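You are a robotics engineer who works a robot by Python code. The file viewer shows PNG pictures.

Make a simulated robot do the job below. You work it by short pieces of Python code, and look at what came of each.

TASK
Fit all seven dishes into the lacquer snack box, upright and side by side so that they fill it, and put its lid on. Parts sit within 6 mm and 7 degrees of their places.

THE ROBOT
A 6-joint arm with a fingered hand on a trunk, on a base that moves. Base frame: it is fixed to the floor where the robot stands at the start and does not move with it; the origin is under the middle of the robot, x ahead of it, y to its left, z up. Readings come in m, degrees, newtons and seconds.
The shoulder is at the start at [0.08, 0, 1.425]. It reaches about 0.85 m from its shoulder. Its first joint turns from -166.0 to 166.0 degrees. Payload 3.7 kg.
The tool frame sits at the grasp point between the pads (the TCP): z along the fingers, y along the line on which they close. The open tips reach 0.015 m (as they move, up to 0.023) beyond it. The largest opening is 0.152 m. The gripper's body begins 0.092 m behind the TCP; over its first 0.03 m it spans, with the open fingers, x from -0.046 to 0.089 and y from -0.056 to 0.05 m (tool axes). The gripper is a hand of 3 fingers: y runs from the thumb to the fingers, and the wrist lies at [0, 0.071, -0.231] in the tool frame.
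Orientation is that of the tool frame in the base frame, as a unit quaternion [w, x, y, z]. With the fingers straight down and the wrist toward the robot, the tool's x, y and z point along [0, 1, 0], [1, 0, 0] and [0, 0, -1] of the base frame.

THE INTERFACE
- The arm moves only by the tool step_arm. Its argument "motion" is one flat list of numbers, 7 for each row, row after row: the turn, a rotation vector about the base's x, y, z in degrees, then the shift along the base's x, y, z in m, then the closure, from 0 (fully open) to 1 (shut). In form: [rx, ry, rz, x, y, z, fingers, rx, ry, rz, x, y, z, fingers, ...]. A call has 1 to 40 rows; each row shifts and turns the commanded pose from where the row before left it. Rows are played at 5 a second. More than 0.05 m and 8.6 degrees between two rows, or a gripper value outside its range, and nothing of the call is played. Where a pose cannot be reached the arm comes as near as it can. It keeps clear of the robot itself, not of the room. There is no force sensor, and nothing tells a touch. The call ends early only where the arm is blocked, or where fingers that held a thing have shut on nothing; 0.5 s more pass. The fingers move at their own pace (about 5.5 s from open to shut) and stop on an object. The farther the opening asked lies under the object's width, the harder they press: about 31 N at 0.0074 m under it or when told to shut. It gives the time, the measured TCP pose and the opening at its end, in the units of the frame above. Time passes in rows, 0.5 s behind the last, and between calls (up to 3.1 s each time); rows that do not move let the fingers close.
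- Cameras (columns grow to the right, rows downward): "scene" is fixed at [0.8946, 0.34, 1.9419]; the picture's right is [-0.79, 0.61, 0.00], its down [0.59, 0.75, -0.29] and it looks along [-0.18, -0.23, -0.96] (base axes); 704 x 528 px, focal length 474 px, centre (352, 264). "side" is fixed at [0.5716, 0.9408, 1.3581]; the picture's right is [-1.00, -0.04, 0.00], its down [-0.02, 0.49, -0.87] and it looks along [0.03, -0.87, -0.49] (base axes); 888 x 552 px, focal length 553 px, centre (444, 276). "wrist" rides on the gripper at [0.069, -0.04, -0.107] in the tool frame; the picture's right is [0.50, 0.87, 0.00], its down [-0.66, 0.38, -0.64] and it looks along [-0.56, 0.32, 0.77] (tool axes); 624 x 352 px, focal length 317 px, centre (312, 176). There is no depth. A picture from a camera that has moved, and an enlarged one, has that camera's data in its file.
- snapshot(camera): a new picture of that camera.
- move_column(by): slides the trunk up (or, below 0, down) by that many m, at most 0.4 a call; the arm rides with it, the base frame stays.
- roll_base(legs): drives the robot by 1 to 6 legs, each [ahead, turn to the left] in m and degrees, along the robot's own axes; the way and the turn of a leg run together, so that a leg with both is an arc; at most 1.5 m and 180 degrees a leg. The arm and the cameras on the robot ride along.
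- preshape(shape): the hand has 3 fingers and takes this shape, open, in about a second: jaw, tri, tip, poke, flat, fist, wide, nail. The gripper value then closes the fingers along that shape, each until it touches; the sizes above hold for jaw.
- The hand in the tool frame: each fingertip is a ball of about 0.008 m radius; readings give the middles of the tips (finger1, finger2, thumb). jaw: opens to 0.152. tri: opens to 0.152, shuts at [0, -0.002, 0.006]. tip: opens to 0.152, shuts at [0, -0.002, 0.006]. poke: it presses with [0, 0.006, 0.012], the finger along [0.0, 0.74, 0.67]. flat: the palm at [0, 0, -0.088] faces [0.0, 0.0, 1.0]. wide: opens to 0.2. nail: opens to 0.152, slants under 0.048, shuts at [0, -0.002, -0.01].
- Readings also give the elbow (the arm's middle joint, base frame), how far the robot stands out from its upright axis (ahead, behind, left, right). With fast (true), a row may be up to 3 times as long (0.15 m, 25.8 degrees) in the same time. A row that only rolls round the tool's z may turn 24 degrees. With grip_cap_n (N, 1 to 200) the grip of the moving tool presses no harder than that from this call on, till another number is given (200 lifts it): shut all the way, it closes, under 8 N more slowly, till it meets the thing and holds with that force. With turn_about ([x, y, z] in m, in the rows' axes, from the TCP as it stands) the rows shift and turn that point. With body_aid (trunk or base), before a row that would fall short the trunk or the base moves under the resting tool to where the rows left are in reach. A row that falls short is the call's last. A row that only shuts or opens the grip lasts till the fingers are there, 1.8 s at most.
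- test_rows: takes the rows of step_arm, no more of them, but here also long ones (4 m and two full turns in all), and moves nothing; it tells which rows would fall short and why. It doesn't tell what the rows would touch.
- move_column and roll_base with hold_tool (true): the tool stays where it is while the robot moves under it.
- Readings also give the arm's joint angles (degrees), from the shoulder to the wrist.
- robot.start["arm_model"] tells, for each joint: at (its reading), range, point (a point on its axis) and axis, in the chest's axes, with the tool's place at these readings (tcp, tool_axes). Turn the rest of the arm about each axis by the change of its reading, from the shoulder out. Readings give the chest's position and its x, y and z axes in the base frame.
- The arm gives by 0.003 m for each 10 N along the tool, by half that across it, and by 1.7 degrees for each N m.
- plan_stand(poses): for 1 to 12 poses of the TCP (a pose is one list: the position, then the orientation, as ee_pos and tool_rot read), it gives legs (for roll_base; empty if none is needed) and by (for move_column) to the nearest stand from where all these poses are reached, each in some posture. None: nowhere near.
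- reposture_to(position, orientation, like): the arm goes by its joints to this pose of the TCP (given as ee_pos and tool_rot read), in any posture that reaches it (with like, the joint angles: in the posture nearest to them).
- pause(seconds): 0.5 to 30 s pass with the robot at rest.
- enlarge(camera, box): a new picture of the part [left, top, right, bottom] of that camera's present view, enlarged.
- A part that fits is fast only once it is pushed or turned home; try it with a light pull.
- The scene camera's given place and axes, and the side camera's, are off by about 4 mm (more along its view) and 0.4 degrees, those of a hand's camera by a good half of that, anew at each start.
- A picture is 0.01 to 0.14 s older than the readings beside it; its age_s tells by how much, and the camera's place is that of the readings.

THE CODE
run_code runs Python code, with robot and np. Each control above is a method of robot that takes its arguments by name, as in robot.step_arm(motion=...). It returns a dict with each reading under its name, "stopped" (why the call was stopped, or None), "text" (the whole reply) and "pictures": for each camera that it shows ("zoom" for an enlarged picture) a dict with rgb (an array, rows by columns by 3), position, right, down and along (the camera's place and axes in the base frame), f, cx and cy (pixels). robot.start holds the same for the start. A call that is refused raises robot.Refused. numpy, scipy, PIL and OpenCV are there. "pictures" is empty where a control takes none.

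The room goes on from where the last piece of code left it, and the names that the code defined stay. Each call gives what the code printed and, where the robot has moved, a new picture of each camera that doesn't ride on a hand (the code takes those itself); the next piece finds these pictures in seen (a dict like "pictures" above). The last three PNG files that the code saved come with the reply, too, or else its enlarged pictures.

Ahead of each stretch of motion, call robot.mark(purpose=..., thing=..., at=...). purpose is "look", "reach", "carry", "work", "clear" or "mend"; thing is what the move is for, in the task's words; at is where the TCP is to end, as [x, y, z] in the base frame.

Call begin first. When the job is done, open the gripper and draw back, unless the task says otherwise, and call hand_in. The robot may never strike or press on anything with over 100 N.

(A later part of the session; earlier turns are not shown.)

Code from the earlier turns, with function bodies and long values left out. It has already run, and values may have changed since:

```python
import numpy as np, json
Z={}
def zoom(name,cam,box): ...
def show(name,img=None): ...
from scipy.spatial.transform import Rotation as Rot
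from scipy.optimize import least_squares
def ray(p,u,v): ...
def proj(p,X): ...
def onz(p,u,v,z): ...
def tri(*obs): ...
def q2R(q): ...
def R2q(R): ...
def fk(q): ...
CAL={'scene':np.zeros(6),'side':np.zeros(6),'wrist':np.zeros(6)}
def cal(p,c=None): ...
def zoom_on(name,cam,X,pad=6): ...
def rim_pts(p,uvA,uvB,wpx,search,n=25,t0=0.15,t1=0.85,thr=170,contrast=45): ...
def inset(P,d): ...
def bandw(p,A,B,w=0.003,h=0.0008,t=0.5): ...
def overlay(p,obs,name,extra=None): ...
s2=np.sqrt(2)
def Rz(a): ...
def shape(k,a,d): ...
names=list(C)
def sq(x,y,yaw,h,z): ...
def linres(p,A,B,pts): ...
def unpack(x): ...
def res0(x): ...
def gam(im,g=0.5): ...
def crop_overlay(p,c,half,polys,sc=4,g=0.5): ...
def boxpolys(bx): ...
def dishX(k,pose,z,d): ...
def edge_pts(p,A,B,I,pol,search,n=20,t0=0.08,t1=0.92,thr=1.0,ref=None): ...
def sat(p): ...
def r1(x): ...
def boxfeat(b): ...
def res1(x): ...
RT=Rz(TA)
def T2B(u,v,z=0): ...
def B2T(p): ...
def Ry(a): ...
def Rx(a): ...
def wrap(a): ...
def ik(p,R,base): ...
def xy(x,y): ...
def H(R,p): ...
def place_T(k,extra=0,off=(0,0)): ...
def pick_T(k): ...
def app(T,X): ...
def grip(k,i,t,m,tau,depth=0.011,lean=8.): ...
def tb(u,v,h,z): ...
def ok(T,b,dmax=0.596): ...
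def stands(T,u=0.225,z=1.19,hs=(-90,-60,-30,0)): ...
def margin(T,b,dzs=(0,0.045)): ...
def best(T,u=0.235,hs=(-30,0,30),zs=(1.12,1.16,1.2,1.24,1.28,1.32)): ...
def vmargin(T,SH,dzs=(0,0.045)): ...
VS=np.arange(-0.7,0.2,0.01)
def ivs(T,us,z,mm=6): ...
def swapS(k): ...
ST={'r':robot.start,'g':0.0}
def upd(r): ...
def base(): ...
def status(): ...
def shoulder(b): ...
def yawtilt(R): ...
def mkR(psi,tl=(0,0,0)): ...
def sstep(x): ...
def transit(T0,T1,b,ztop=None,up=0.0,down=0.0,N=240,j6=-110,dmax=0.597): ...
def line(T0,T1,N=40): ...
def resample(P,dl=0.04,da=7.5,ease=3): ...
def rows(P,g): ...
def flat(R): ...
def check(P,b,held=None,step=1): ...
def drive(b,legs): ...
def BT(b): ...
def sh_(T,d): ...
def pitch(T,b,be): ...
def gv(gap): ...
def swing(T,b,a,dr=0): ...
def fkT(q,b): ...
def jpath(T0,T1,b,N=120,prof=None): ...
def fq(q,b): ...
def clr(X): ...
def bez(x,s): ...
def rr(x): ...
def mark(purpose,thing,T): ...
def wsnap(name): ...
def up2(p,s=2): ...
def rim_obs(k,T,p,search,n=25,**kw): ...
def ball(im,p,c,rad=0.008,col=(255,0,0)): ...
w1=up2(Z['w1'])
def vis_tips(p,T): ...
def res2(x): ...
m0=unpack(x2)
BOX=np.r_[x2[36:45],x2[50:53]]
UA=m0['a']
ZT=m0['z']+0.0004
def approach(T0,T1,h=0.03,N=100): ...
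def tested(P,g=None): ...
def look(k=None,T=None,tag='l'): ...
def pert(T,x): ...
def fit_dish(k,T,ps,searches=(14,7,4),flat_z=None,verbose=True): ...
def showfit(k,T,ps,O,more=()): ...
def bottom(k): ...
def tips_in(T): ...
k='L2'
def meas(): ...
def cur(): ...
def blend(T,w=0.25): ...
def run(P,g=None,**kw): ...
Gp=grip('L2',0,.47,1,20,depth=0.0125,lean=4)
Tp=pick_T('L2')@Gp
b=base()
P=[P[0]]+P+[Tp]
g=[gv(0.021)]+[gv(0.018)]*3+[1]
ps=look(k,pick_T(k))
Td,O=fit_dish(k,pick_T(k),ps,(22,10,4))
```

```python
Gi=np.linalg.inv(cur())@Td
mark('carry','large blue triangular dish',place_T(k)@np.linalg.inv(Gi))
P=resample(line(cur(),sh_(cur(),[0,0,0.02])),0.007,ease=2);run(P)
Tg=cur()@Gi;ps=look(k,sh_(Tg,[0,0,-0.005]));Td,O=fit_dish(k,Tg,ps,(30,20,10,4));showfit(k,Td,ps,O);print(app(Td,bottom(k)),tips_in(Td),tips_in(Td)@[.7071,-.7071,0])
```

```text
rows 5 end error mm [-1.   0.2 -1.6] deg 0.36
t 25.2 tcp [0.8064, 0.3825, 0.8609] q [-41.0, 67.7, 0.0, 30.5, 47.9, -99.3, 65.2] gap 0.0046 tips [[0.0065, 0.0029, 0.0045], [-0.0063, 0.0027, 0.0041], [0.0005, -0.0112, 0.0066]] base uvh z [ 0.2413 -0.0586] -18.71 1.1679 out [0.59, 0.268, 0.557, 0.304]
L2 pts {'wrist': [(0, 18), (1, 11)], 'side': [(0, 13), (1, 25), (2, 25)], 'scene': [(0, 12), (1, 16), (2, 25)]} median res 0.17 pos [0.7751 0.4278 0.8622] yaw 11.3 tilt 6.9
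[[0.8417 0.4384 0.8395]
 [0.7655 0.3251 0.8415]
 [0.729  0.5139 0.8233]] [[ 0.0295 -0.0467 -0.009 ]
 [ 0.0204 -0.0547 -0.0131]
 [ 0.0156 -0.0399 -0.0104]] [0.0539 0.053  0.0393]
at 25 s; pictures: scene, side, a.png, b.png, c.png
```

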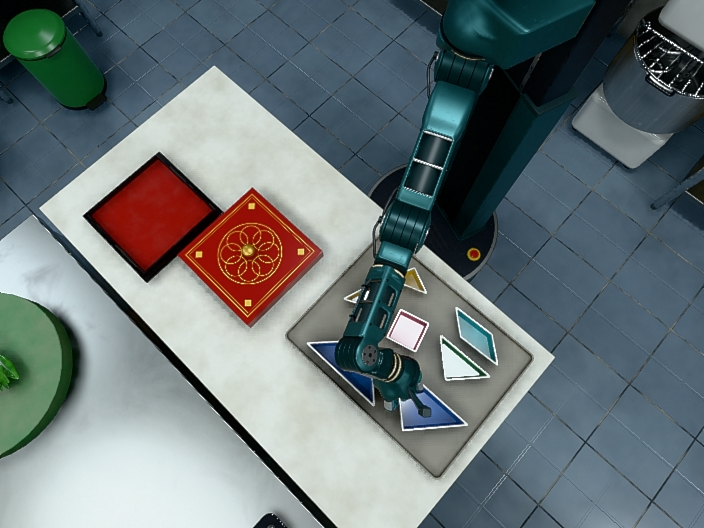

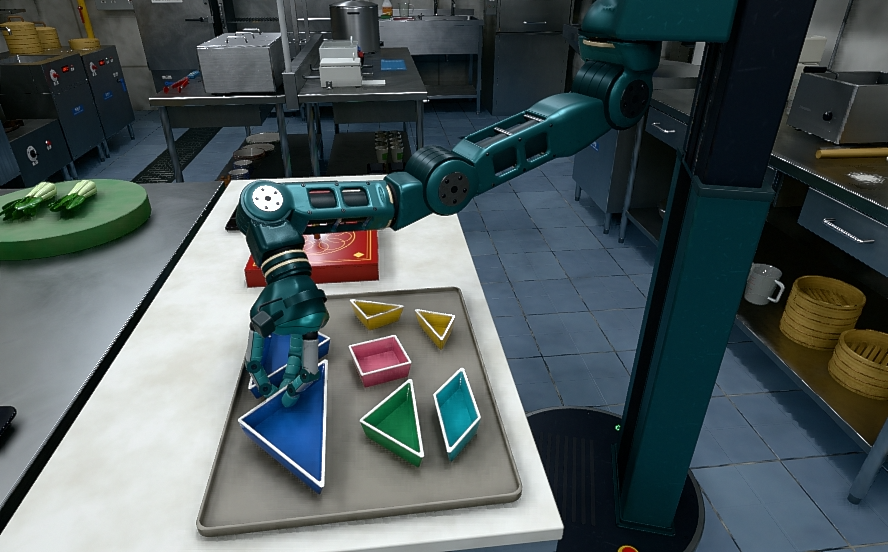

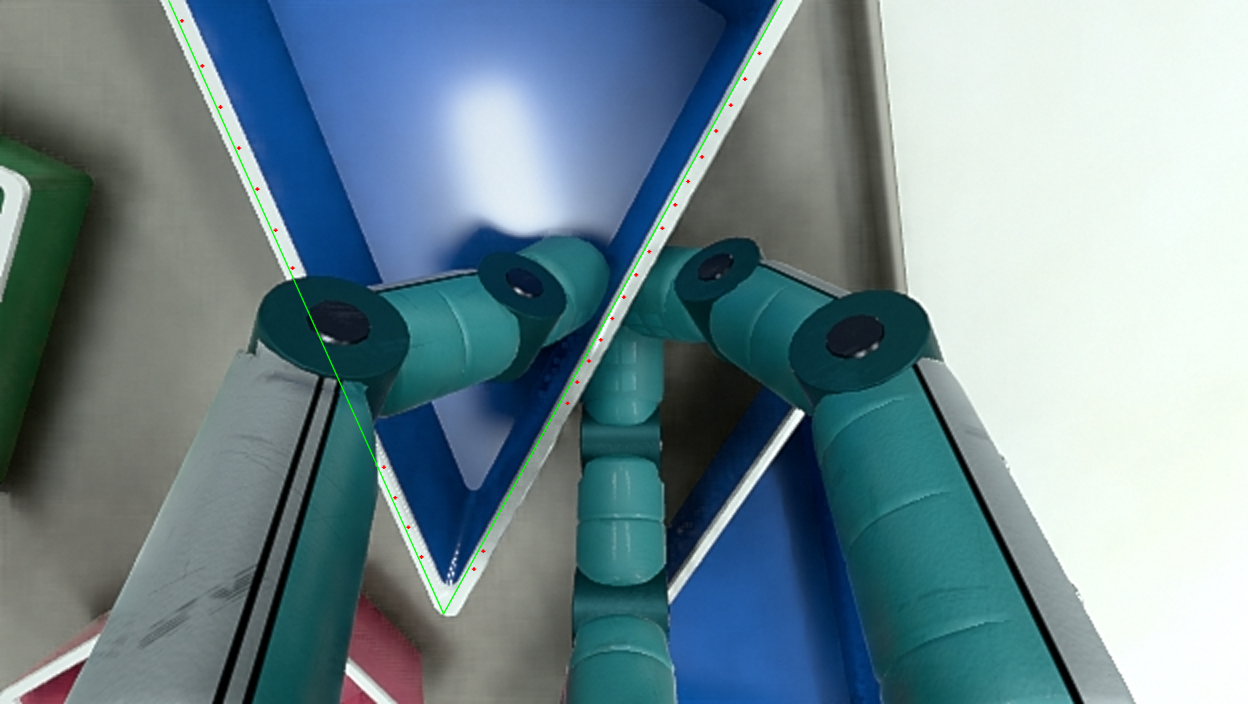

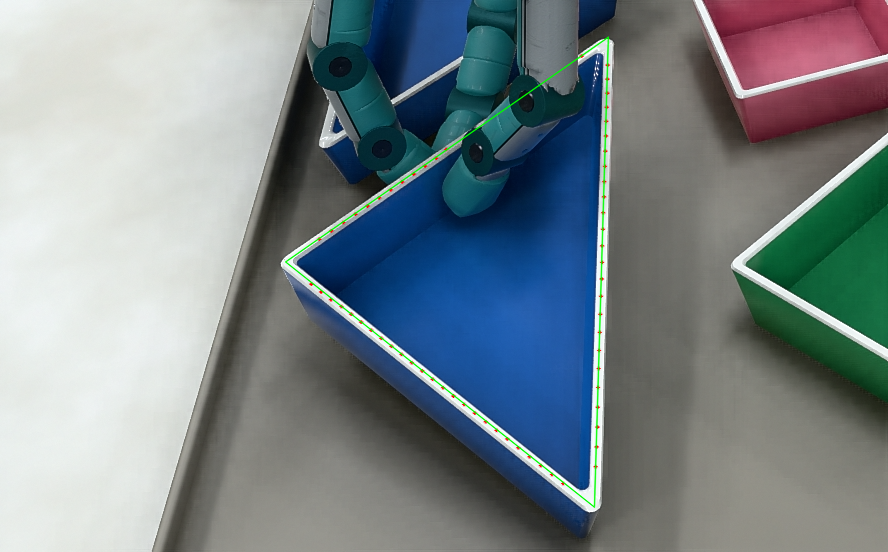

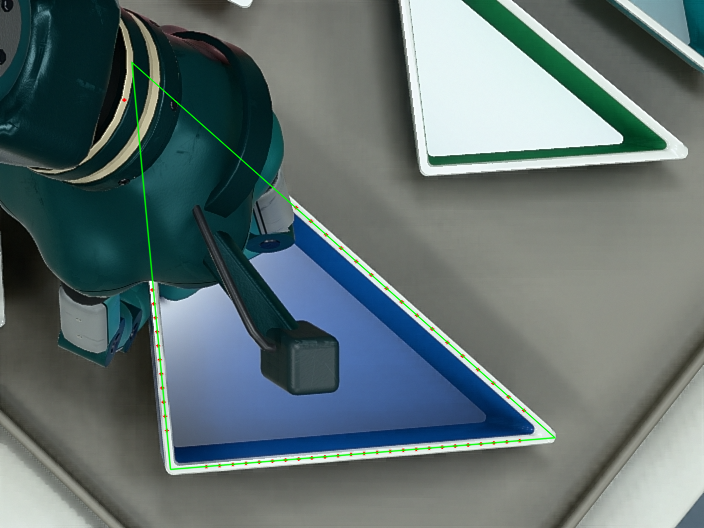

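```python
LOG=[]
def fit_dish(k,T,ps,searches=(14,7,4),flat_z=None,verbose=True):
    xw=np.zeros(6);cw=CAL['wrist'].copy()
    for s in searches:
        CAL['wrist']=cw+xw
        try: O=[o for p in ps for o in rim_obs(k,T,p,s*(1.6 if p['cam']=='wrist' else 1),thr=140,contrast=35) if len(o[3])>=3]
        finally: CAL['wrist']=cw
        def rs(x):
            T1=pert(T,x);X=app(T1,shape(k,UA,m0['d'])-[0,0,0.0004]);r=[x[:3]/0.02,x[3:6]/0.2,x[6:]/np.array([.001]*3+[.002]*3)]
            for _,i,p,pts in O:
                w=p['cam']=='wrist';r.append(linres(cal(p,cw+x[6:]) if w else cal(p),X[i],X[(i+1)%len(X)],pts)/(1.6 if w else 1))
            if flat_z is not None: r+=[np.r_[T1[2,:2]/0.003,(T1[2,3]-flat_z)/0.0003]]*30
            return np.concatenate(r)
        f=least_squares(rs,np.r_[np.zeros(6),xw],loss='soft_l1',x_scale=[.001]*3+[.01]*3+[.001]*3+[.01]*3);T=pert(T,f.x);xw=f.x[6:]
    ST['Tfit']=cur()
    for p in ps:
        if p['cam']=='wrist':
            F=lambda q:H(np.array([q['right'],q['down'],q['along']]).T,q['position'])
            ST['Tfit']=F(cal(p,cw+xw))@np.linalg.inv(F(cal(p,cw)))@meas()
    if verbose: print(k,'pts',{c:[(o[1],len(o[3])) for o in O if o[2]['cam']==c] for c in ('wrist','side','scene')},'median res %.2f'%np.median(abs(f.fun[12:])),'pos',T[:3,3],'yaw %.1f tilt %.1f'%(np.degrees(np.arctan2(T[1,0],T[0,0])),np.degrees(np.arccos(min(1,T[2,2])))),'tool seen-cmd mm',np.round(1000*(ST['Tfit']-cur())[:3,3],1))
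    LOG.append((k,T,O,meas(),cur()))
    return T,O
def tips_in(T): return app(np.linalg.inv(T)@ST['Tfit'],ST['r']['fingertips'])
Td,O=fit_dish(k,Td,ps,(8,4));print(tips_in(Td)[:,2])
Gi=np.linalg.inv(cur())@Td
P=resample(line(cur(),sh_(cur(),[0,0,0.028])),0.008,ease=2);check(P,base(),step=9);run(P)
Tg=cur()@Gi;ps=look(k,sh_(Tg,[0,0,-0.005]));Td,O=fit_dish(k,Tg,ps,(40,20,10,4));showfit(k,Td,ps,O);print(app(Td,bottom(k)),tips_in(Td),tips_in(Td)@[.7071,-.7071,0])
```

```text
L2 pts {'wrist': [(0, 18), (1, 11)], 'side': [(0, 13), (1, 25), (2, 25)], 'scene': [(0, 12), (1, 16), (2, 25)]} median res 0.16 pos [0.7751 0.4278 0.8622] yaw 11.3 tilt 6.9 tool seen-cmd mm [-1.5  0.8 -1.5]
[-0.0103 -0.0144 -0.0117]
0 uvz [0.856 0.255 0.862] tilt 20 q [-41.  68.  30.  48. -99.  65.] D 0.601 elz 1.07 
6 uvz [0.856 0.255 0.89 ] tilt 20 q [ -41.   69.   35.   49. -103.   69.] D 0.597 elz 1.08 
rows 6 end error mm [ 1.  -0.3 -1.8] deg 0.43
t 26.9 tcp [0.8081, 0.382, 0.8883] q [-41.0, 68.4, 0.0, 35.0, 48.6, -102.7, 69.1] gap 0.0046 tips [[0.0047, 0.0031, 0.0045], [-0.0063, 0.0027, 0.0041], [0.0005, -0.0112, 0.0066]] base uvh z [ 0.2414 -0.0585] -18.71 1.1679 out [0.59, 0.268, 0.557, 0.304]
L2 pts {'wrist': [(0, 18), (1, 11)], 'side': [(0, 13), (1, 25), (2, 25)], 'scene': [(0, 12), (1, 16), (2, 25)]} median res 0.13 pos [0.7752 0.4278 0.8897] yaw 11.5 tilt 7.5 tool seen-cmd mm [ 0.8  1.2 -2.3]
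[[0.8418 0.4383 0.8672]
 [0.7658 0.3249 0.8702]
 [0.729  0.5134 0.8496]] [[ 0.0293 -0.0468 -0.0125]
 [ 0.0213 -0.0535 -0.0159]
 [ 0.0166 -0.0388 -0.0132]] [0.0538 0.0529 0.0391]
at 27 s; pictures: scene, side, a.png, b.png, c.png
```

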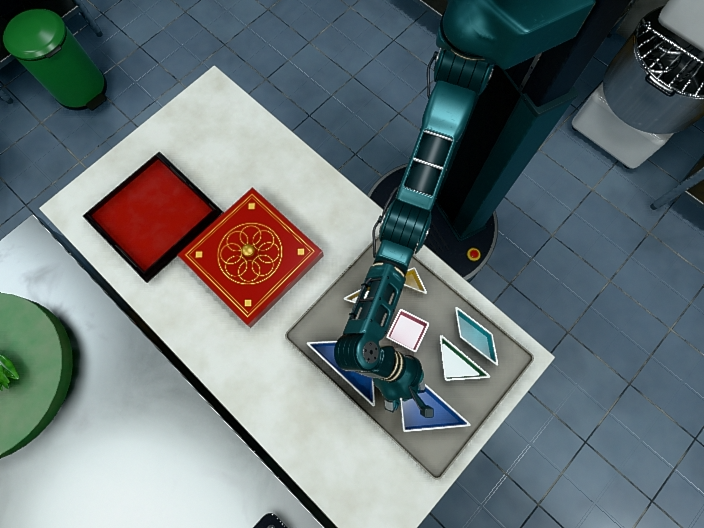

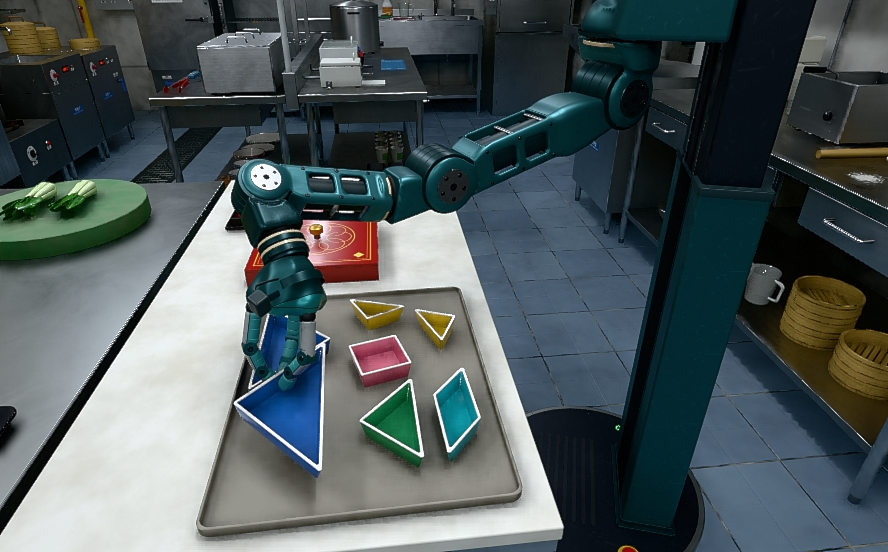

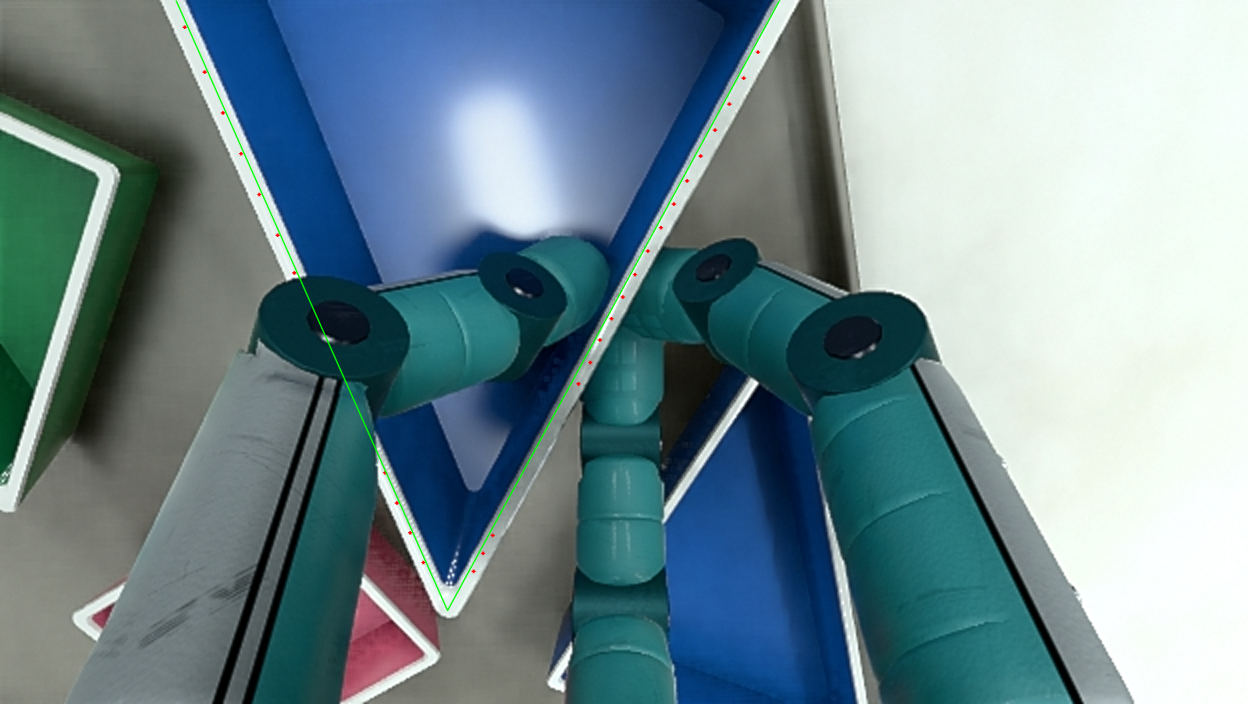

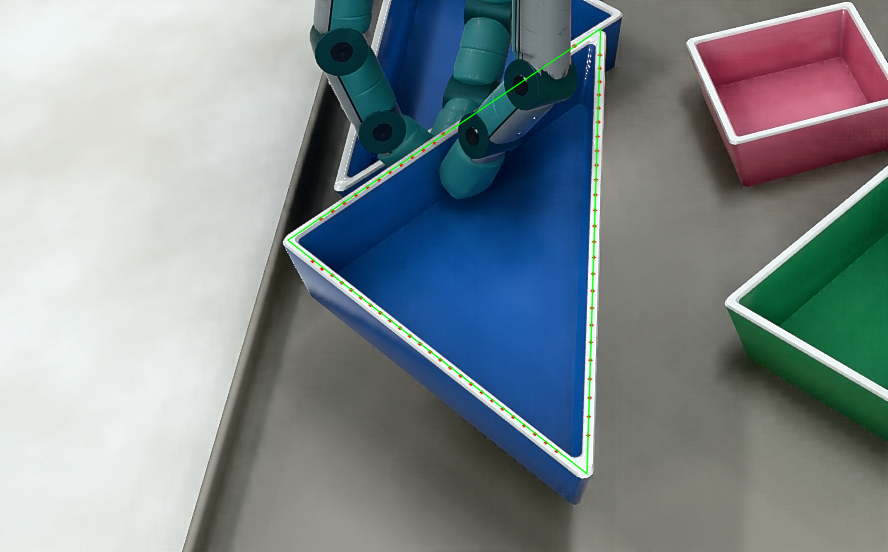

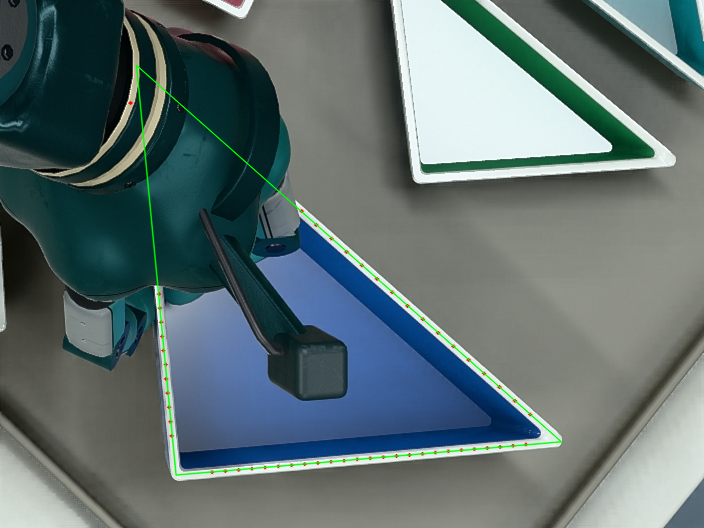

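```python
Gi=np.linalg.inv(cur())@Td
def boxv(du,dv,dz=0): return Rz(BOX[2])@np.array([du,dv,dz])
def outline(k): 
    B=bottom(k);return np.vstack([np.linspace(B[i],B[(i+1)%len(B)],6) for i in range(len(B))]+[B.mean(0)])
def hmap(X,pad=0.02):
    Y=X@RT;h=np.full(len(X),0.82);L=B2T(m0['lid'][:2]);Bc=B2T(BOX[:2])
    h[(Y[:,1]>-0.03-pad)&(Y[:,0]>0.58-pad)]=0.852
    if not ST.get('lid_held'):
        h[abs(Y[:,:2]-L[:2]).max(1)<0.125+pad]=0.859;h[np.linalg.norm(Y[:,:2]-L[:2],axis=1)<0.02+pad]=0.890
    h[abs(Y[:,:2]-Bc[:2]).max(1)<0.118+pad]=ST.get('boxtop',0.849);h[Y[:,0]<0.53-pad]=0
    return h
def clearance(P,held,b):
    c=[(lambda X:(X[:,2]-hmap(X)).min())(app(T,held)) for T in P]
    E=np.array([ik(T[:3,3],T[:3,:3],b)[2] for T in P]);Q=np.array([ik(T[:3,3],T[:3,:3],b)[0] for T in P])
    print('clear mm',[int(x*1000) for x in c],'elbow %.3f'%(E[:,2]-0.065-hmap(E,0.07)).min(),'max joint step',np.round(abs(np.diff(Q,axis=0)).max(0)),'J6 min %.0f J7 max %.0f'%(Q[:,5].min(),abs(Q[:,6]).max()))
b=base();Th=sh_(place_T(k),boxv(0,-0.003,0.028))@np.linalg.inv(Gi)
P=resample(transit(cur(),Th,b,ztop=0.965,up=0.03,down=0.025),0.036,5,ease=4);check(P,b,app(Gi,bottom(k)),step=2);clearance(P,app(Gi,outline(k)),b)
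check([place_T(k)@np.linalg.inv(Gi)],b)
```

```text
0 uvz [0.856 0.255 0.89 ] tilt 20 q [ -41.   69.   34.   49. -103.   69.] D 0.597 elz 1.08 low 0.850
2 uvz [0.856 0.255 0.911] tilt 20 q [ -41.   70.   37.   49. -105.   71.] D 0.595 elz 1.08 low 0.871
4 uvz [0.879 0.222 0.935] tilt 20 q [ -37.   71.   38.   50. -105.   75.] D 0.594 elz 1.09 low 0.896
6 uvz [0.912 0.163 0.954] tilt 21 q [ -31.   73.   38.   51. -105.   78.] D 0.593 elz 1.10 low 0.917
8 uvz [0.939 0.099 0.963] tilt 21 q [ -25.   74.   39.   51. -103.   81.] D 0.593 elz 1.10 low 0.928
10 uvz [0.96  0.031 0.965] tilt 21 q [ -19.   73.   39.   51. -101.   83.] D 0.592 elz 1.10 low 0.932
12 uvz [ 0.973 -0.038  0.965] tilt 22 q [-13.  73.  40.  51. -99.  85.] D 0.591 elz 1.10 low 0.933
14 uvz [ 0.978 -0.108  0.965] tilt 22 q [ -7.  73.  40.  51. -97.  87.] D 0.591 elz 1.10 low 0.935
16 uvz [ 0.977 -0.178  0.965] tilt 22 q [ -1.  72.  41.  51. -95.  89.] D 0.590 elz 1.10 low 0.937
18 uvz [ 0.967 -0.247  0.965] tilt 23 q [  5.  72.  42.  50. -93.  91.] D 0.589 elz 1.09 low 0.938
20 uvz [ 0.951 -0.315  0.956] tilt 23 q [ 11.  70.  43.  50. -91.  93.] D 0.588 elz 1.09 low 0.932
22 uvz [ 0.929 -0.379  0.938] tilt 24 q [ 16.  68.  43.  50. -87.  93.] D 0.588 elz 1.07 low 0.915
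24 uvz [ 0.904 -0.432  0.913] tilt 24 q [ 21.  66.  42.  49. -83.  92.] D 0.589 elz 1.06 low 0.892
26 uvz [ 0.896 -0.449  0.888] tilt 24 q [ 22.  65.  40.  50. -80.  90.] D 0.591 elz 1.05 low 0.868
27 uvz [ 0.896 -0.449  0.881] tilt 24 q [ 22.  64.  39.  50. -80.  89.] D 0.592 elz 1.05 low 0.861
clear mm [-2, 4, 18, 32, 44, 55, 64, 71, 75, 78, 79, 80, 81, 82, 83, 82, 82, 83, 83, 80, 75, 67, 57, 44, 43, 32, 18, 11] elbow 0.159 max joint step [3. 1. 0. 1. 0. 2. 2.] J6 min -105 J7 max 93
0 uvz [ 0.896 -0.446  0.853] tilt 24 q [ 22.  63.  36.  51. -77.  86.] D 0.595 elz 1.04
at 27 s; pictures: none, as the robot has not moved
```

```python
P=resample(transit(cur(),Th,b,ztop=0.955,up=0.03,down=0.025),0.038,5,ease=4);tested(P)
mark('carry','large blue triangular dish',place_T(k)@np.linalg.inv(Gi));run(P)
def report(k,Td,Tt):
    d=Rz(-BOX[2])@(Td[:3,3]-Tt[:3,3]);print('offset from place mm (u,v,z)',np.round(d*1000,1),'rot deg',np.round(Rz(-BOX[2])@Rot.from_matrix(Td[:3,:3]@Tt[:3,:3].T).as_rotvec(degrees=True),1),'bottom z',app(Td,bottom(k))[:,2])
def boxline(): return [boxfeat(BOX)['ti'],boxfeat(BOX)['fl']]
Tg=cur()@Gi;ps=look(k,Tg);Td,O=fit_dish(k,Tg,ps,(20,10,4));showfit(k,Td,ps,O,boxline());report(k,Td,place_T(k));print(tips_in(Td)[:,2])
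```

```text
rows 26 end error mm [-0.7 -0.7 -0.4] deg 0.45
t 32.6 tcp [0.9527, -0.308, 0.8806] q [22.4, 63.5, 0.0, 40.8, 49.4, -80.0, 89.6] gap 0.0046 tips [[0.0047, 0.0031, 0.0045], [-0.0063, 0.0027, 0.0041], [0.0005, -0.0112, 0.0066]] base uvh z [ 0.2413 -0.0592] -18.71 1.1679 out [0.795, 0.268, 0.304, 0.304]
L2 pts {'wrist': [(0, 24), (1, 10)], 'side': [(0, 15), (1, 25), (2, 24)], 'scene': [(0, 21), (1, 25), (2, 25)]} median res 0.27 pos [ 0.9999 -0.2786  0.8872] yaw -81.5 tilt 1.2 tool seen-cmd mm [ 1.2 -1.3 -1.4]
offset from place mm (u,v,z) [-0.4 -4.1 27. ] rot deg [-1.   0.6 -0.1] bottom z [0.8607 0.86   0.8579]
[-0.0118 -0.0152 -0.0122]
at 33 s; pictures: scene, side, a.png, b.png, c.png
```

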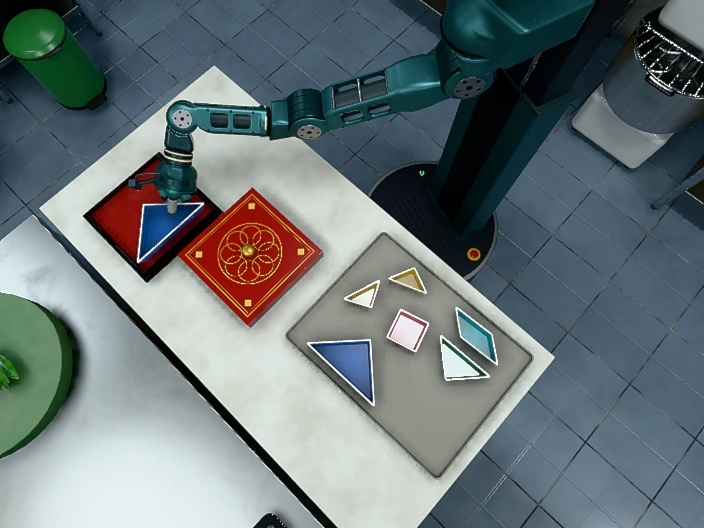

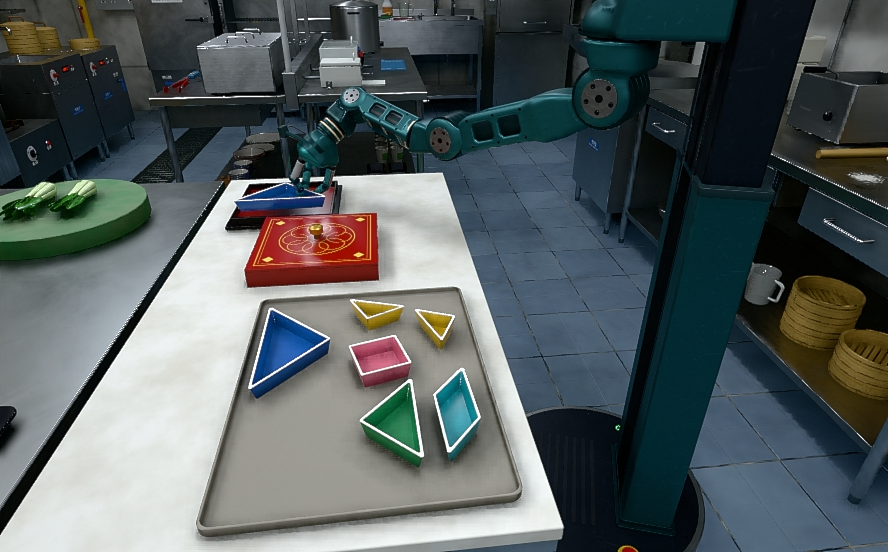

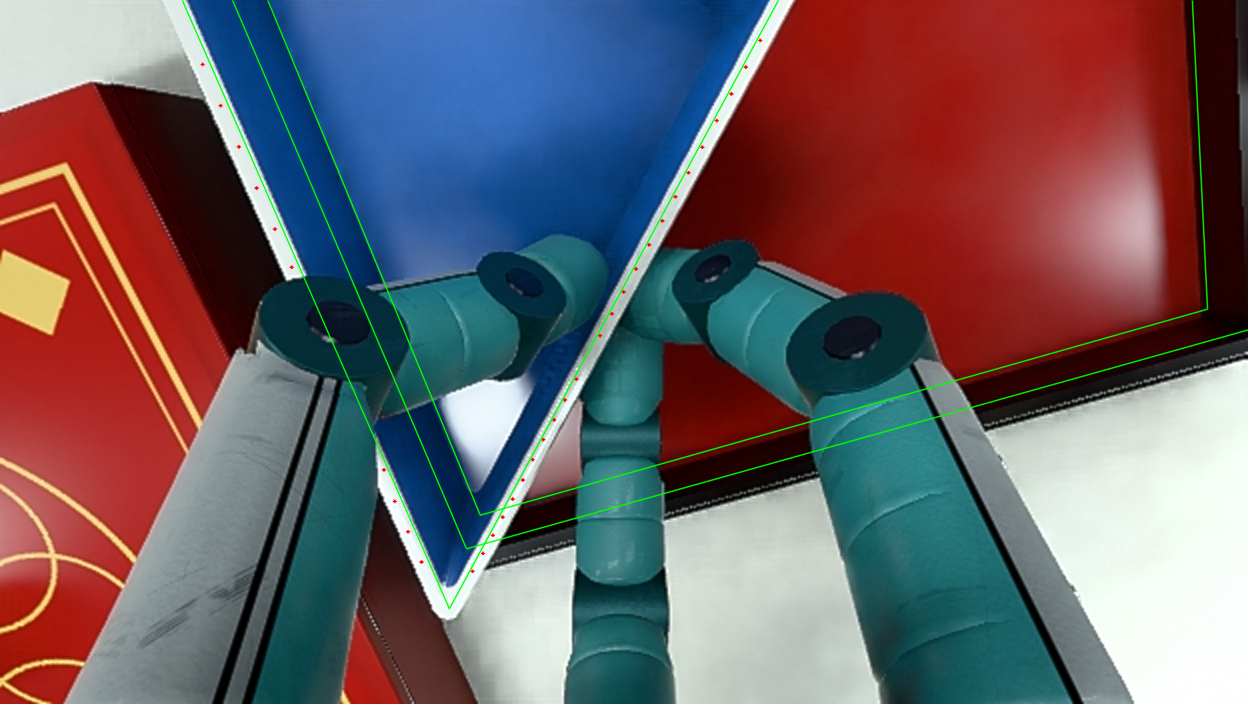

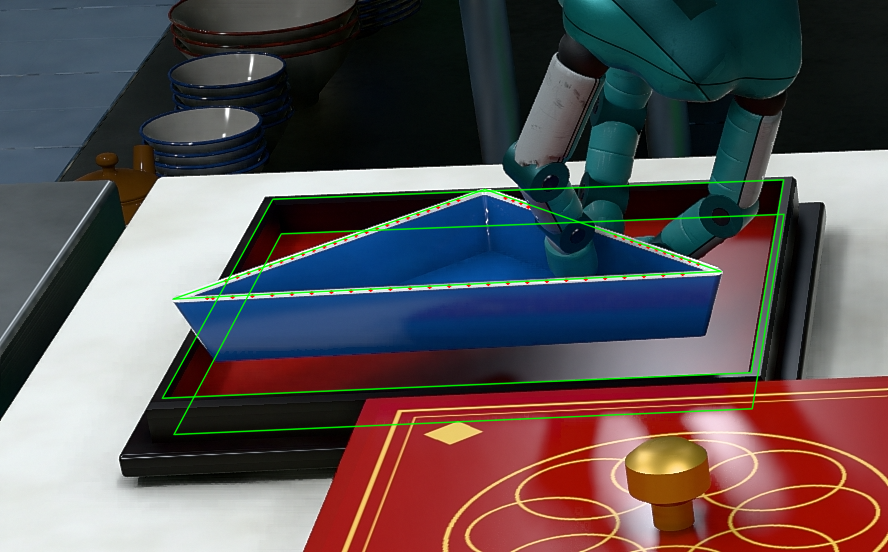

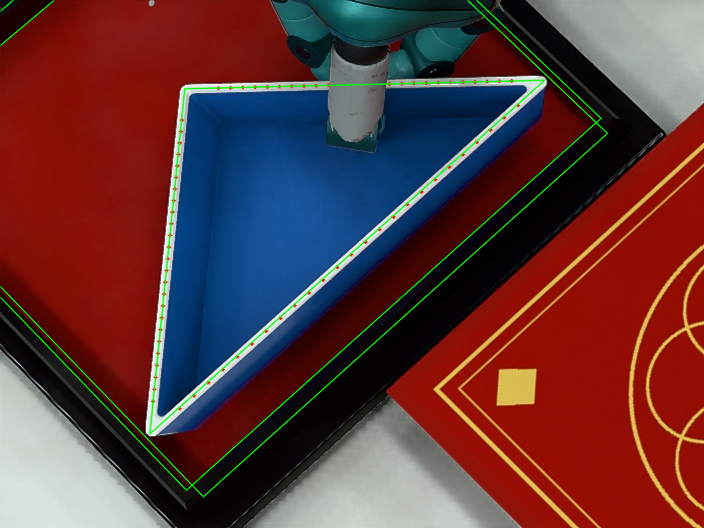

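```python
# finger joints in the tool frame, from the thumb's hinge caps in the wrist pictures
def cap(uv,xo):
    o,d=ray(cal(Z['w1']),uv[0]/2,uv[1]/2);Ti=np.linalg.inv(Z['w1']['T']);o=app(Ti,o);d=Ti[:3,:3]@d;X=o+d*(xo-o[0])/d[0];return [-X[1],X[2]]
FJ={}
for r_,a_,b_ in [(0.0112,(523,283),(338,323)),(0.0241,(461,256),(256,303)),(0.084,(143,121),(87,287))]:
    FJ[r_]=np.array([[r_,0.006],cap(a_,0.009),cap(b_,0.010)]);print(FJ[r_].ravel(),np.linalg.norm(np.diff(FJ[r_],axis=0),axis=1))
Gi=np.linalg.inv(cur())@Td;Tt=sh_(place_T(k),boxv(0,0.0015,0.0004));Te=Tt@np.linalg.inv(Gi)
def descend(T0,Te,via=None,N=60):
    L=line(T0,Te,200);P=[];m=Te[:3,3] if via is None else Te[:3,3]+via
    for s in np.linspace(0,1,N):
        T=L[int(round(199*sstep(s/0.4)))].copy();T[2,3]=T0[2,3]+(Te[2,3]-T0[2,3])*s
        T[:2,3]=(T0[:3,3]+(m-T0[:3,3])*sstep(s/0.35)+(Te[:3,3]-m)*sstep((s-0.5)/0.45))[:2];P.append(T)
    return P
P=resample(descend(cur(),Te,boxv(0,-0.003)),0.007,2,ease=2);tested(P);run(P)
Tg=cur()@Gi;ps=look(k,Tg);Td,O=fit_dish(k,Tg,ps,(10,4));showfit(k,Td,ps,O,boxline());report(k,Td,place_T(k));print(tips_in(Td)[:,2])
```

```text
[ 0.0112  0.006   0.0243 -0.0152  0.0463 -0.0421] [0.0249 0.0348]
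[ 0.0241  0.006   0.0353 -0.0155  0.0552 -0.0441] [0.0243 0.0348]
[ 0.084   0.006   0.081  -0.0177  0.0688 -0.0508] [0.0239 0.0353]
rows 7 end error mm [-1.   0.4  0. ] deg 0.45
t 34.3 tcp [0.9519, -0.3014, 0.8534] q [22.3, 62.0, 0.0, 37.9, 51.3, -77.3, 86.1] gap 0.0046 tips [[0.0047, 0.0031, 0.0045], [-0.0063, 0.0027, 0.0041], [0.0005, -0.0112, 0.0066]] base uvh z [ 0.2414 -0.0592] -18.71 1.1679 out [0.793, 0.268, 0.304, 0.304]
L2 pts {'wrist': [(0, 25), (1, 11)], 'side': [(0, 13), (1, 25), (2, 25)], 'scene': [(0, 21), (1, 25), (2, 25)]} median res 0.24 pos [ 0.9995 -0.2726  0.8612] yaw -81.0 tilt 0.1 tool seen-cmd mm [-0.2 -0.4 -0.6]
offset from place mm (u,v,z) [0.2 1.9 1. ] rot deg [-0.  -0.1  0.3] bottom z [0.8336 0.8334 0.8336]
[-0.0115 -0.0149 -0.0119]
at 34 s; pictures: scene, side, a.png, b.png, c.png
```

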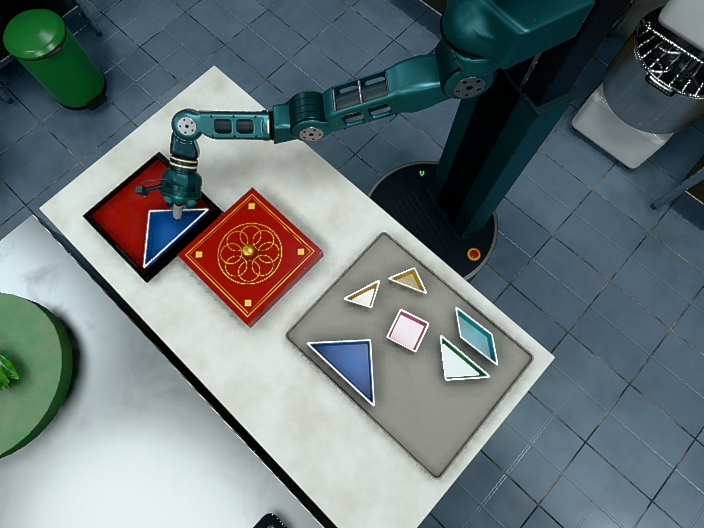

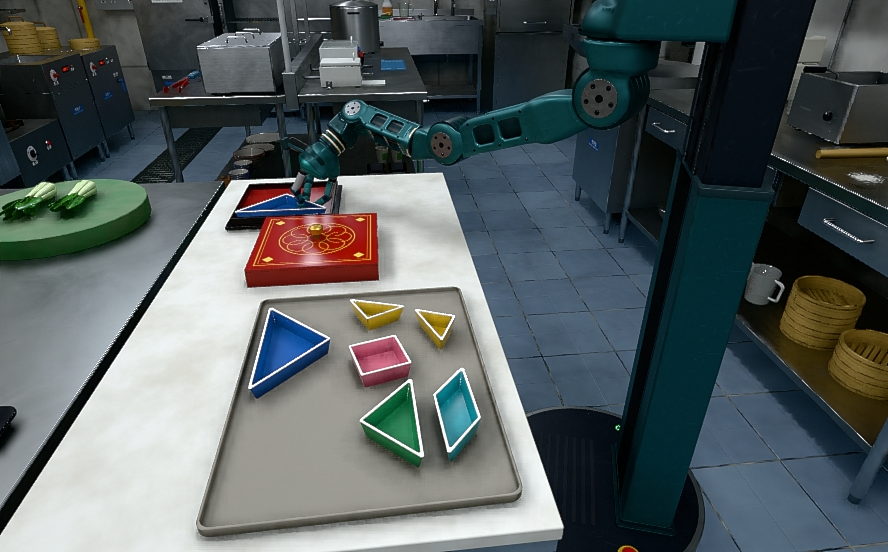

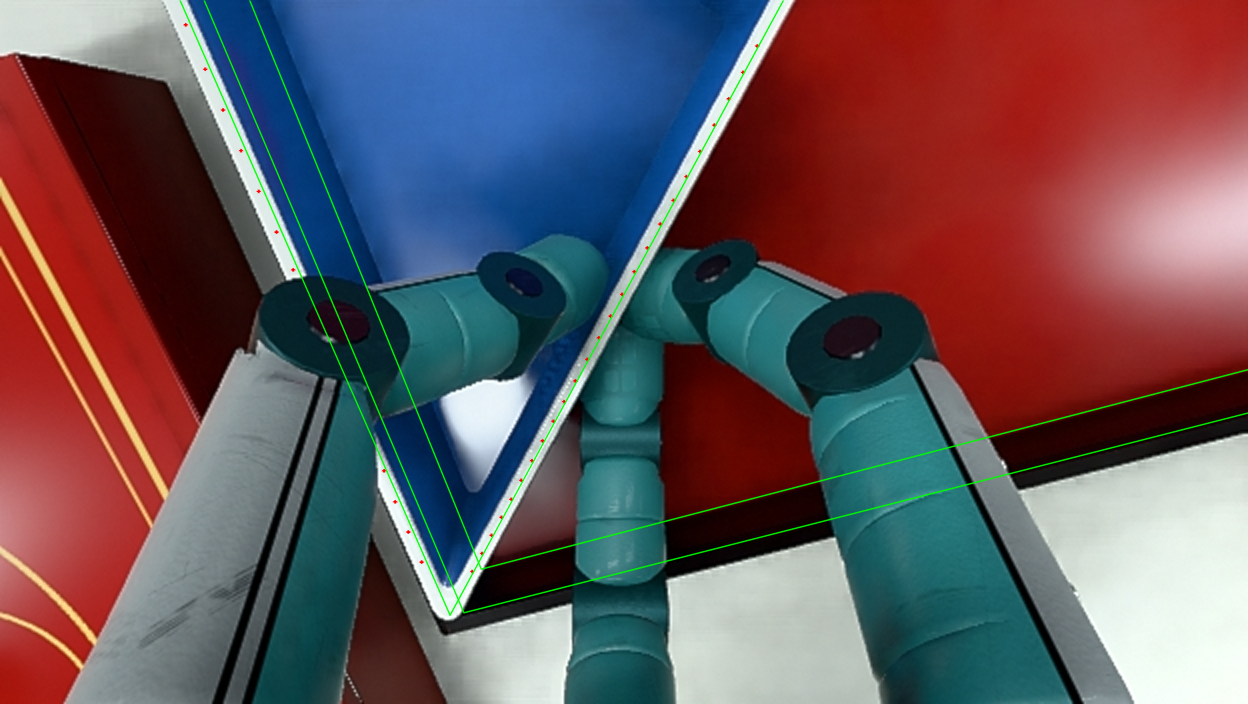

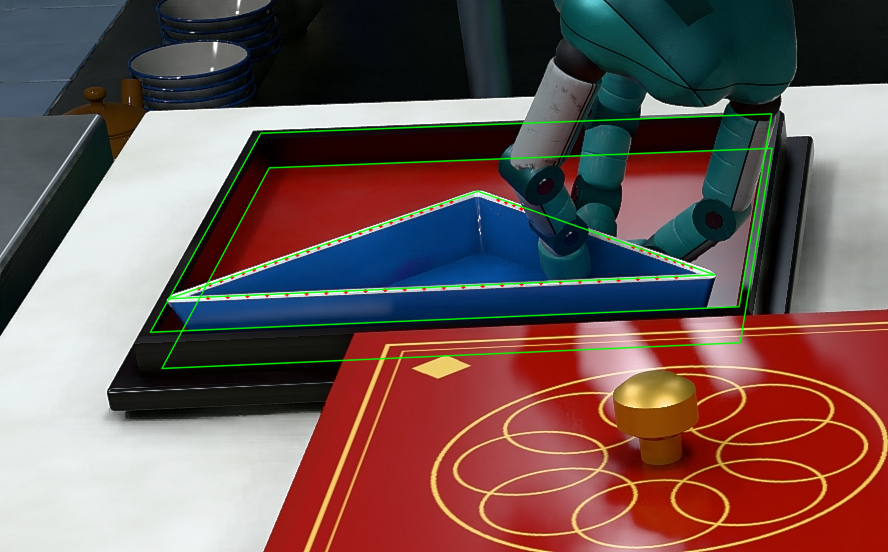

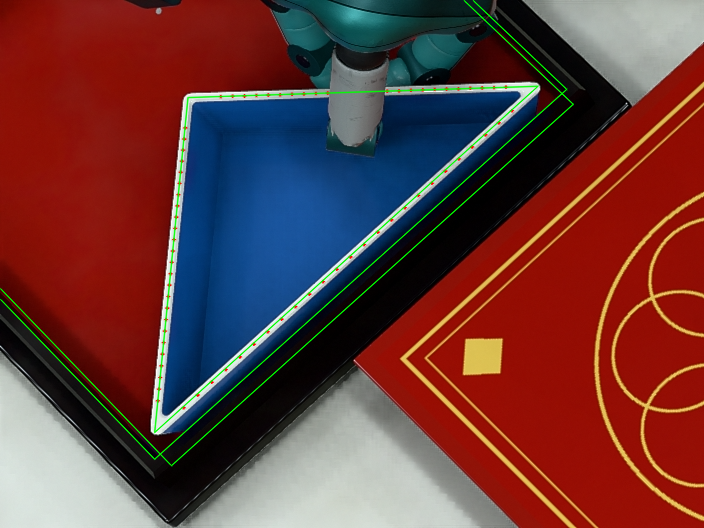

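```python
def fingers(rs):
    out=[];ks=sorted(FJ)
    for r_,az in zip(rs,(30,150,-90)):
        J=np.array([[np.interp(r_,ks,[FJ[q][i,j] for q in ks]) for j in (0,1)] for i in range(3)]+[[0.041,-0.095]])
        if r_<ks[0]: J[:3,0]-=(ks[0]-r_)*np.array([1,.8,.6]);J[:3,1]-=0.0015*np.array([1,.6,.2])
        J3=np.c_[J[:,:1]*Rz(az)[:2,0],J[:,1]];rad=[0.0085,0.0098,0.0115,0.012]
        for i in range(3): out+=[np.c_[np.linspace(J3[i],J3[i+1],8),np.linspace(rad[i],rad[i+1],8)]]
    return np.vstack(out)
def ring(X,step=0.002): return np.vstack([np.linspace(X[i],X[(i+1)%len(X)],int(np.linalg.norm(X[i]-X[(i+1)%len(X)])/step)+2) for i in range(len(X))])
CLOUD={k:np.vstack([ring(shape(k,UA,d+0.145*h)-[0,0,h]) for d in (0.0011,0.0045) for h in np.arange(0,0.027,0.003)]) for k in names}
from scipy.spatial import cKDTree
BOXC=cKDTree(np.vstack([ring(sq(*BOX[:3],h,z)) for h in (BOX[3],BOX[3]+.003,BOX[4]-.001) for z in np.arange(BOX[5],0.832,-0.003)]))
TRAYT={k:cKDTree(app(pick_T(k),CLOUD[k])) for k in names};BOXT={k:cKDTree(app(place_T(k),CLOUD[k])) for k in names};BOXT['box']=BOXC
def fclear(T,gap,trees,skip=(),lim=6):
    F=fingers([0.008+gap/2]*3 if gap else [0.007,0.007,0.0112]);X=app(T,F[:,:3])
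    d={k:round(1000*float((t.query(X)[0]-F[:,3]).min()),1) for k,t in trees.items() if k not in skip}
    return {k:v for k,v in d.items() if v<lim}
def ivs(T,us,z,mm=4,dzs=(0,0.03)):
    m,j7=vmargin(T,np.array([T2B(us,v,z) for v in VS]),dzs);ii=np.where(m>=mm)[0]
    if not len(ii): return '-'
    return ' '.join('[%.2f %.2f]%s'%(VS[a[0]],VS[a[-1]],'+' if j7[a[len(a)//2]]<0 else '-') for a in np.split(ii,np.where(np.diff(ii)>1)[0]+1))
PINCH=np.array([0,-0.004,0.0052])
for kk,ex,i,t,m,taus,dp in [('L1',0,0,.3,1,(-10,-15,-19),.012),('L1',0,2,.7,1,(10,15,19),.012),('M',0,0,.35,1,(6,14),.007),('M',0,1,.3,1,(-14,-20),.012),('M',0,1,.4,1,(-20,),.012),('P',0,0,.45,1,(-15,-19),.012),('P',0,3,.5,1,(10,16),.012),
   ('S2',0,0,.36,1,(0,8),.011),('S1',0,1,.5,1,(0,),.007),('Q',-90,1,.5,1,(0,),.011),('Q',0,1,.5,1,(0,),.011)]:
    for tau in taus:
        A=pick_T(kk)@grip(kk,i,t,m,tau,dp,7);B=place_T(kk,ex)@grip(kk,i,t,m,tau,dp,11)
        print(kk,ex,'wall',i,t,'tau',tau,'clear',fclear(A,.02,TRAYT,(kk,'L2')),fclear(B,.016,BOXT,(kk,)))
        for z in (1.168,1.25): print('      z',z,' pick',ivs(A,.318,z),'| place',ivs(B,.318,z))
```

```text
L1 0 wall 0 0.3 tau -10 clear {} {'Q': 3.2, 'P': -7.8, 'S2': -8.2}
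      z 1.168  pick [-0.26 0.19]- | place [-0.70 -0.38]-
      z 1.25  pick [-0.26 0.19]- | place [-0.70 -0.45]-
L1 0 wall 0 0.3 tau -15 clear {} {'Q': -0.9, 'P': -7.3, 'S2': -8.2}
      z 1.168  pick [-0.26 0.19]- | place [-0.70 -0.33]-
      z 1.25  pick [-0.24 0.19]- | place [-0.70 -0.39]-
L1 0 wall 0 0.3 tau -19 clear {} {'Q': -4.3, 'P': -6.0, 'S2': -7.7}
      z 1.168  pick [-0.26 0.19]- | place [-0.70 -0.30]-
      z 1.25  pick [-0.23 0.19]- | place [-0.70 -0.35]-
L1 0 wall 2 0.7 tau 10 clear {} {'L2': -7.8, 'Q': 3.2}
      z 1.168  pick [-0.22 0.19]+ | place [-0.61 -0.21]+
      z 1.25  pick [-0.19 0.19]+ | place [-0.55 -0.28]+
L1 0 wall 2 0.7 tau 15 clear {'Q': 4.8} {'L2': -7.6, 'Q': -0.9}
      z 1.168  pick [-0.24 0.19]+ | place [-0.66 -0.19]+
      z 1.25  pick [-0.21 0.19]+ | place [-0.60 -0.25]+
L1 0 wall 2 0.7 tau 19 clear {'Q': 2.8} {'L2': -7.7, 'Q': -4.3}
      z 1.168  pick [-0.26 0.19]+ | place [-0.69 -0.18]+
      z 1.25  pick [-0.23 0.19]+ | place [-0.64 -0.24]+
M 0 wall 0 0.35 tau 6 clear {} {'box': -6.7}
      z 1.168  pick [-0.16 -0.12]- | place [-0.44 -0.12]-
      z 1.25  pick [-0.13 -0.07]- | place [-0.70 -0.68]+ [-0.46 -0.14]-
M 0 wall 0 0.35 tau 14 clear {} {'box': -6.5}
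      z 1.168  pick [-0.21 -0.11]- | place [-0.47 -0.09]-
      z 1.25  pick [-0.18 -0.05]- | place [-0.70 -0.68]+ [-0.45 -0.12]-
M 0 wall 1 0.3 tau -14 clear {'P': 1.5} {'Q': -7.4, 'S1': 1.4, 'S2': 3.4}
      z 1.168  pick [-0.30 0.19]+ | place -
      z 1.25  pick [-0.28 0.18]+ | place -
M 0 wall 1 0.3 tau -20 clear {'P': 1.9} {'Q': -7.6, 'S1': -3.6, 'S2': 5.6}
      z 1.168  pick [-0.32 0.19]+ | place [-0.28 -0.28]+
      z 1.25  pick [-0.30 0.17]+ | place -
M 0 wall 1 0.4 tau -20 clear {'P': 2.4} {'Q': -7.8, 'P': 0.5, 'S1': 3.2, 'S2': -7.8}
      z 1.168  pick [-0.31 0.19]+ | place -
      z 1.25  pick [-0.28 0.19]+ | place -
P 0 wall 0 0.45 tau -15 clear {} {'Q': -7.6, 'S2': -9.4}
      z 1.168  pick [-0.35 0.00]+ | place [-0.60 -0.28]+
      z 1.25  pick [-0.33 0.16]+ | place [-0.49 -0.39]+
P 0 wall 0 0.45 tau -19 clear {} {'Q': -8.7, 'S2': -8.5}
      z 1.168  pick [-0.37 0.04]+ | place [-0.65 -0.23]+
      z 1.25  pick [-0.34 0.16]+ | place [-0.57 -0.31]+
P 0 wall 3 0.5 tau 10 clear {} {'M': -8.2, 'S2': 4.9, 'box': -0.0}
      z 1.168  pick [-0.31 -0.20]- | place [-0.70 -0.31]-
      z 1.25  pick [-0.28 -0.14]- | place [-0.70 -0.35]-
P 0 wall 3 0.5 tau 16 clear {} {'M': -7.9, 'S2': 3.8, 'box': 1.2}
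      z 1.168  pick [-0.34 -0.18]- | place [-0.70 -0.27]-
      z 1.25  pick [-0.31 -0.11]- | place [-0.70 -0.31]-
S2 0 wall 0 0.36 tau 0 clear {} {'L2': -3.4, 'Q': -8.0}
      z 1.168  pick [-0.26 -0.20]- | place [-0.69 -0.18]+
      z 1.25  pick [-0.35 -0.01]- | place [-0.65 -0.22]+
S2 0 wall 0 0.36 tau 8 clear {} {'L2': 0.2, 'Q': -7.2}
      z 1.168  pick - | place [-0.70 -0.16]+
      z 1.25  pick [-0.33 -0.04]- | place [-0.70 -0.20]+
S1 0 wall 1 0.5 tau 0 clear {} {'box': -5.8}
      z 1.168  pick [-0.52 -0.16]- | place [-0.70 -0.59]+ [-0.29 -0.01]-
      z 1.25  pick [-0.49 -0.02]- | place [-0.70 -0.55]+ [-0.33 -0.04]-
Q -90 wall 1 0.5 tau 0 clear {} {'L2': 5.7, 'S1': -8.6, 'box': -0.2}
      z 1.168  pick [-0.38 -0.10]+ | place [-0.70 -0.09]+
      z 1.25  pick [-0.36 -0.05]+ [0.15 0.19]- | place [-0.70 -0.06]+
Q 0 wall 1 0.5 tau 0 clear {} {'M': -8.5, 'box': -0.2}
      z 1.168  pick [-0.38 -0.10]+ | place [-0.70 -0.25]-
      z 1.25  pick [-0.36 -0.05]+ [0.15 0.19]- | place [-0.70 -0.28]-
at 34 s; pictures: none, as the robot has not moved
```

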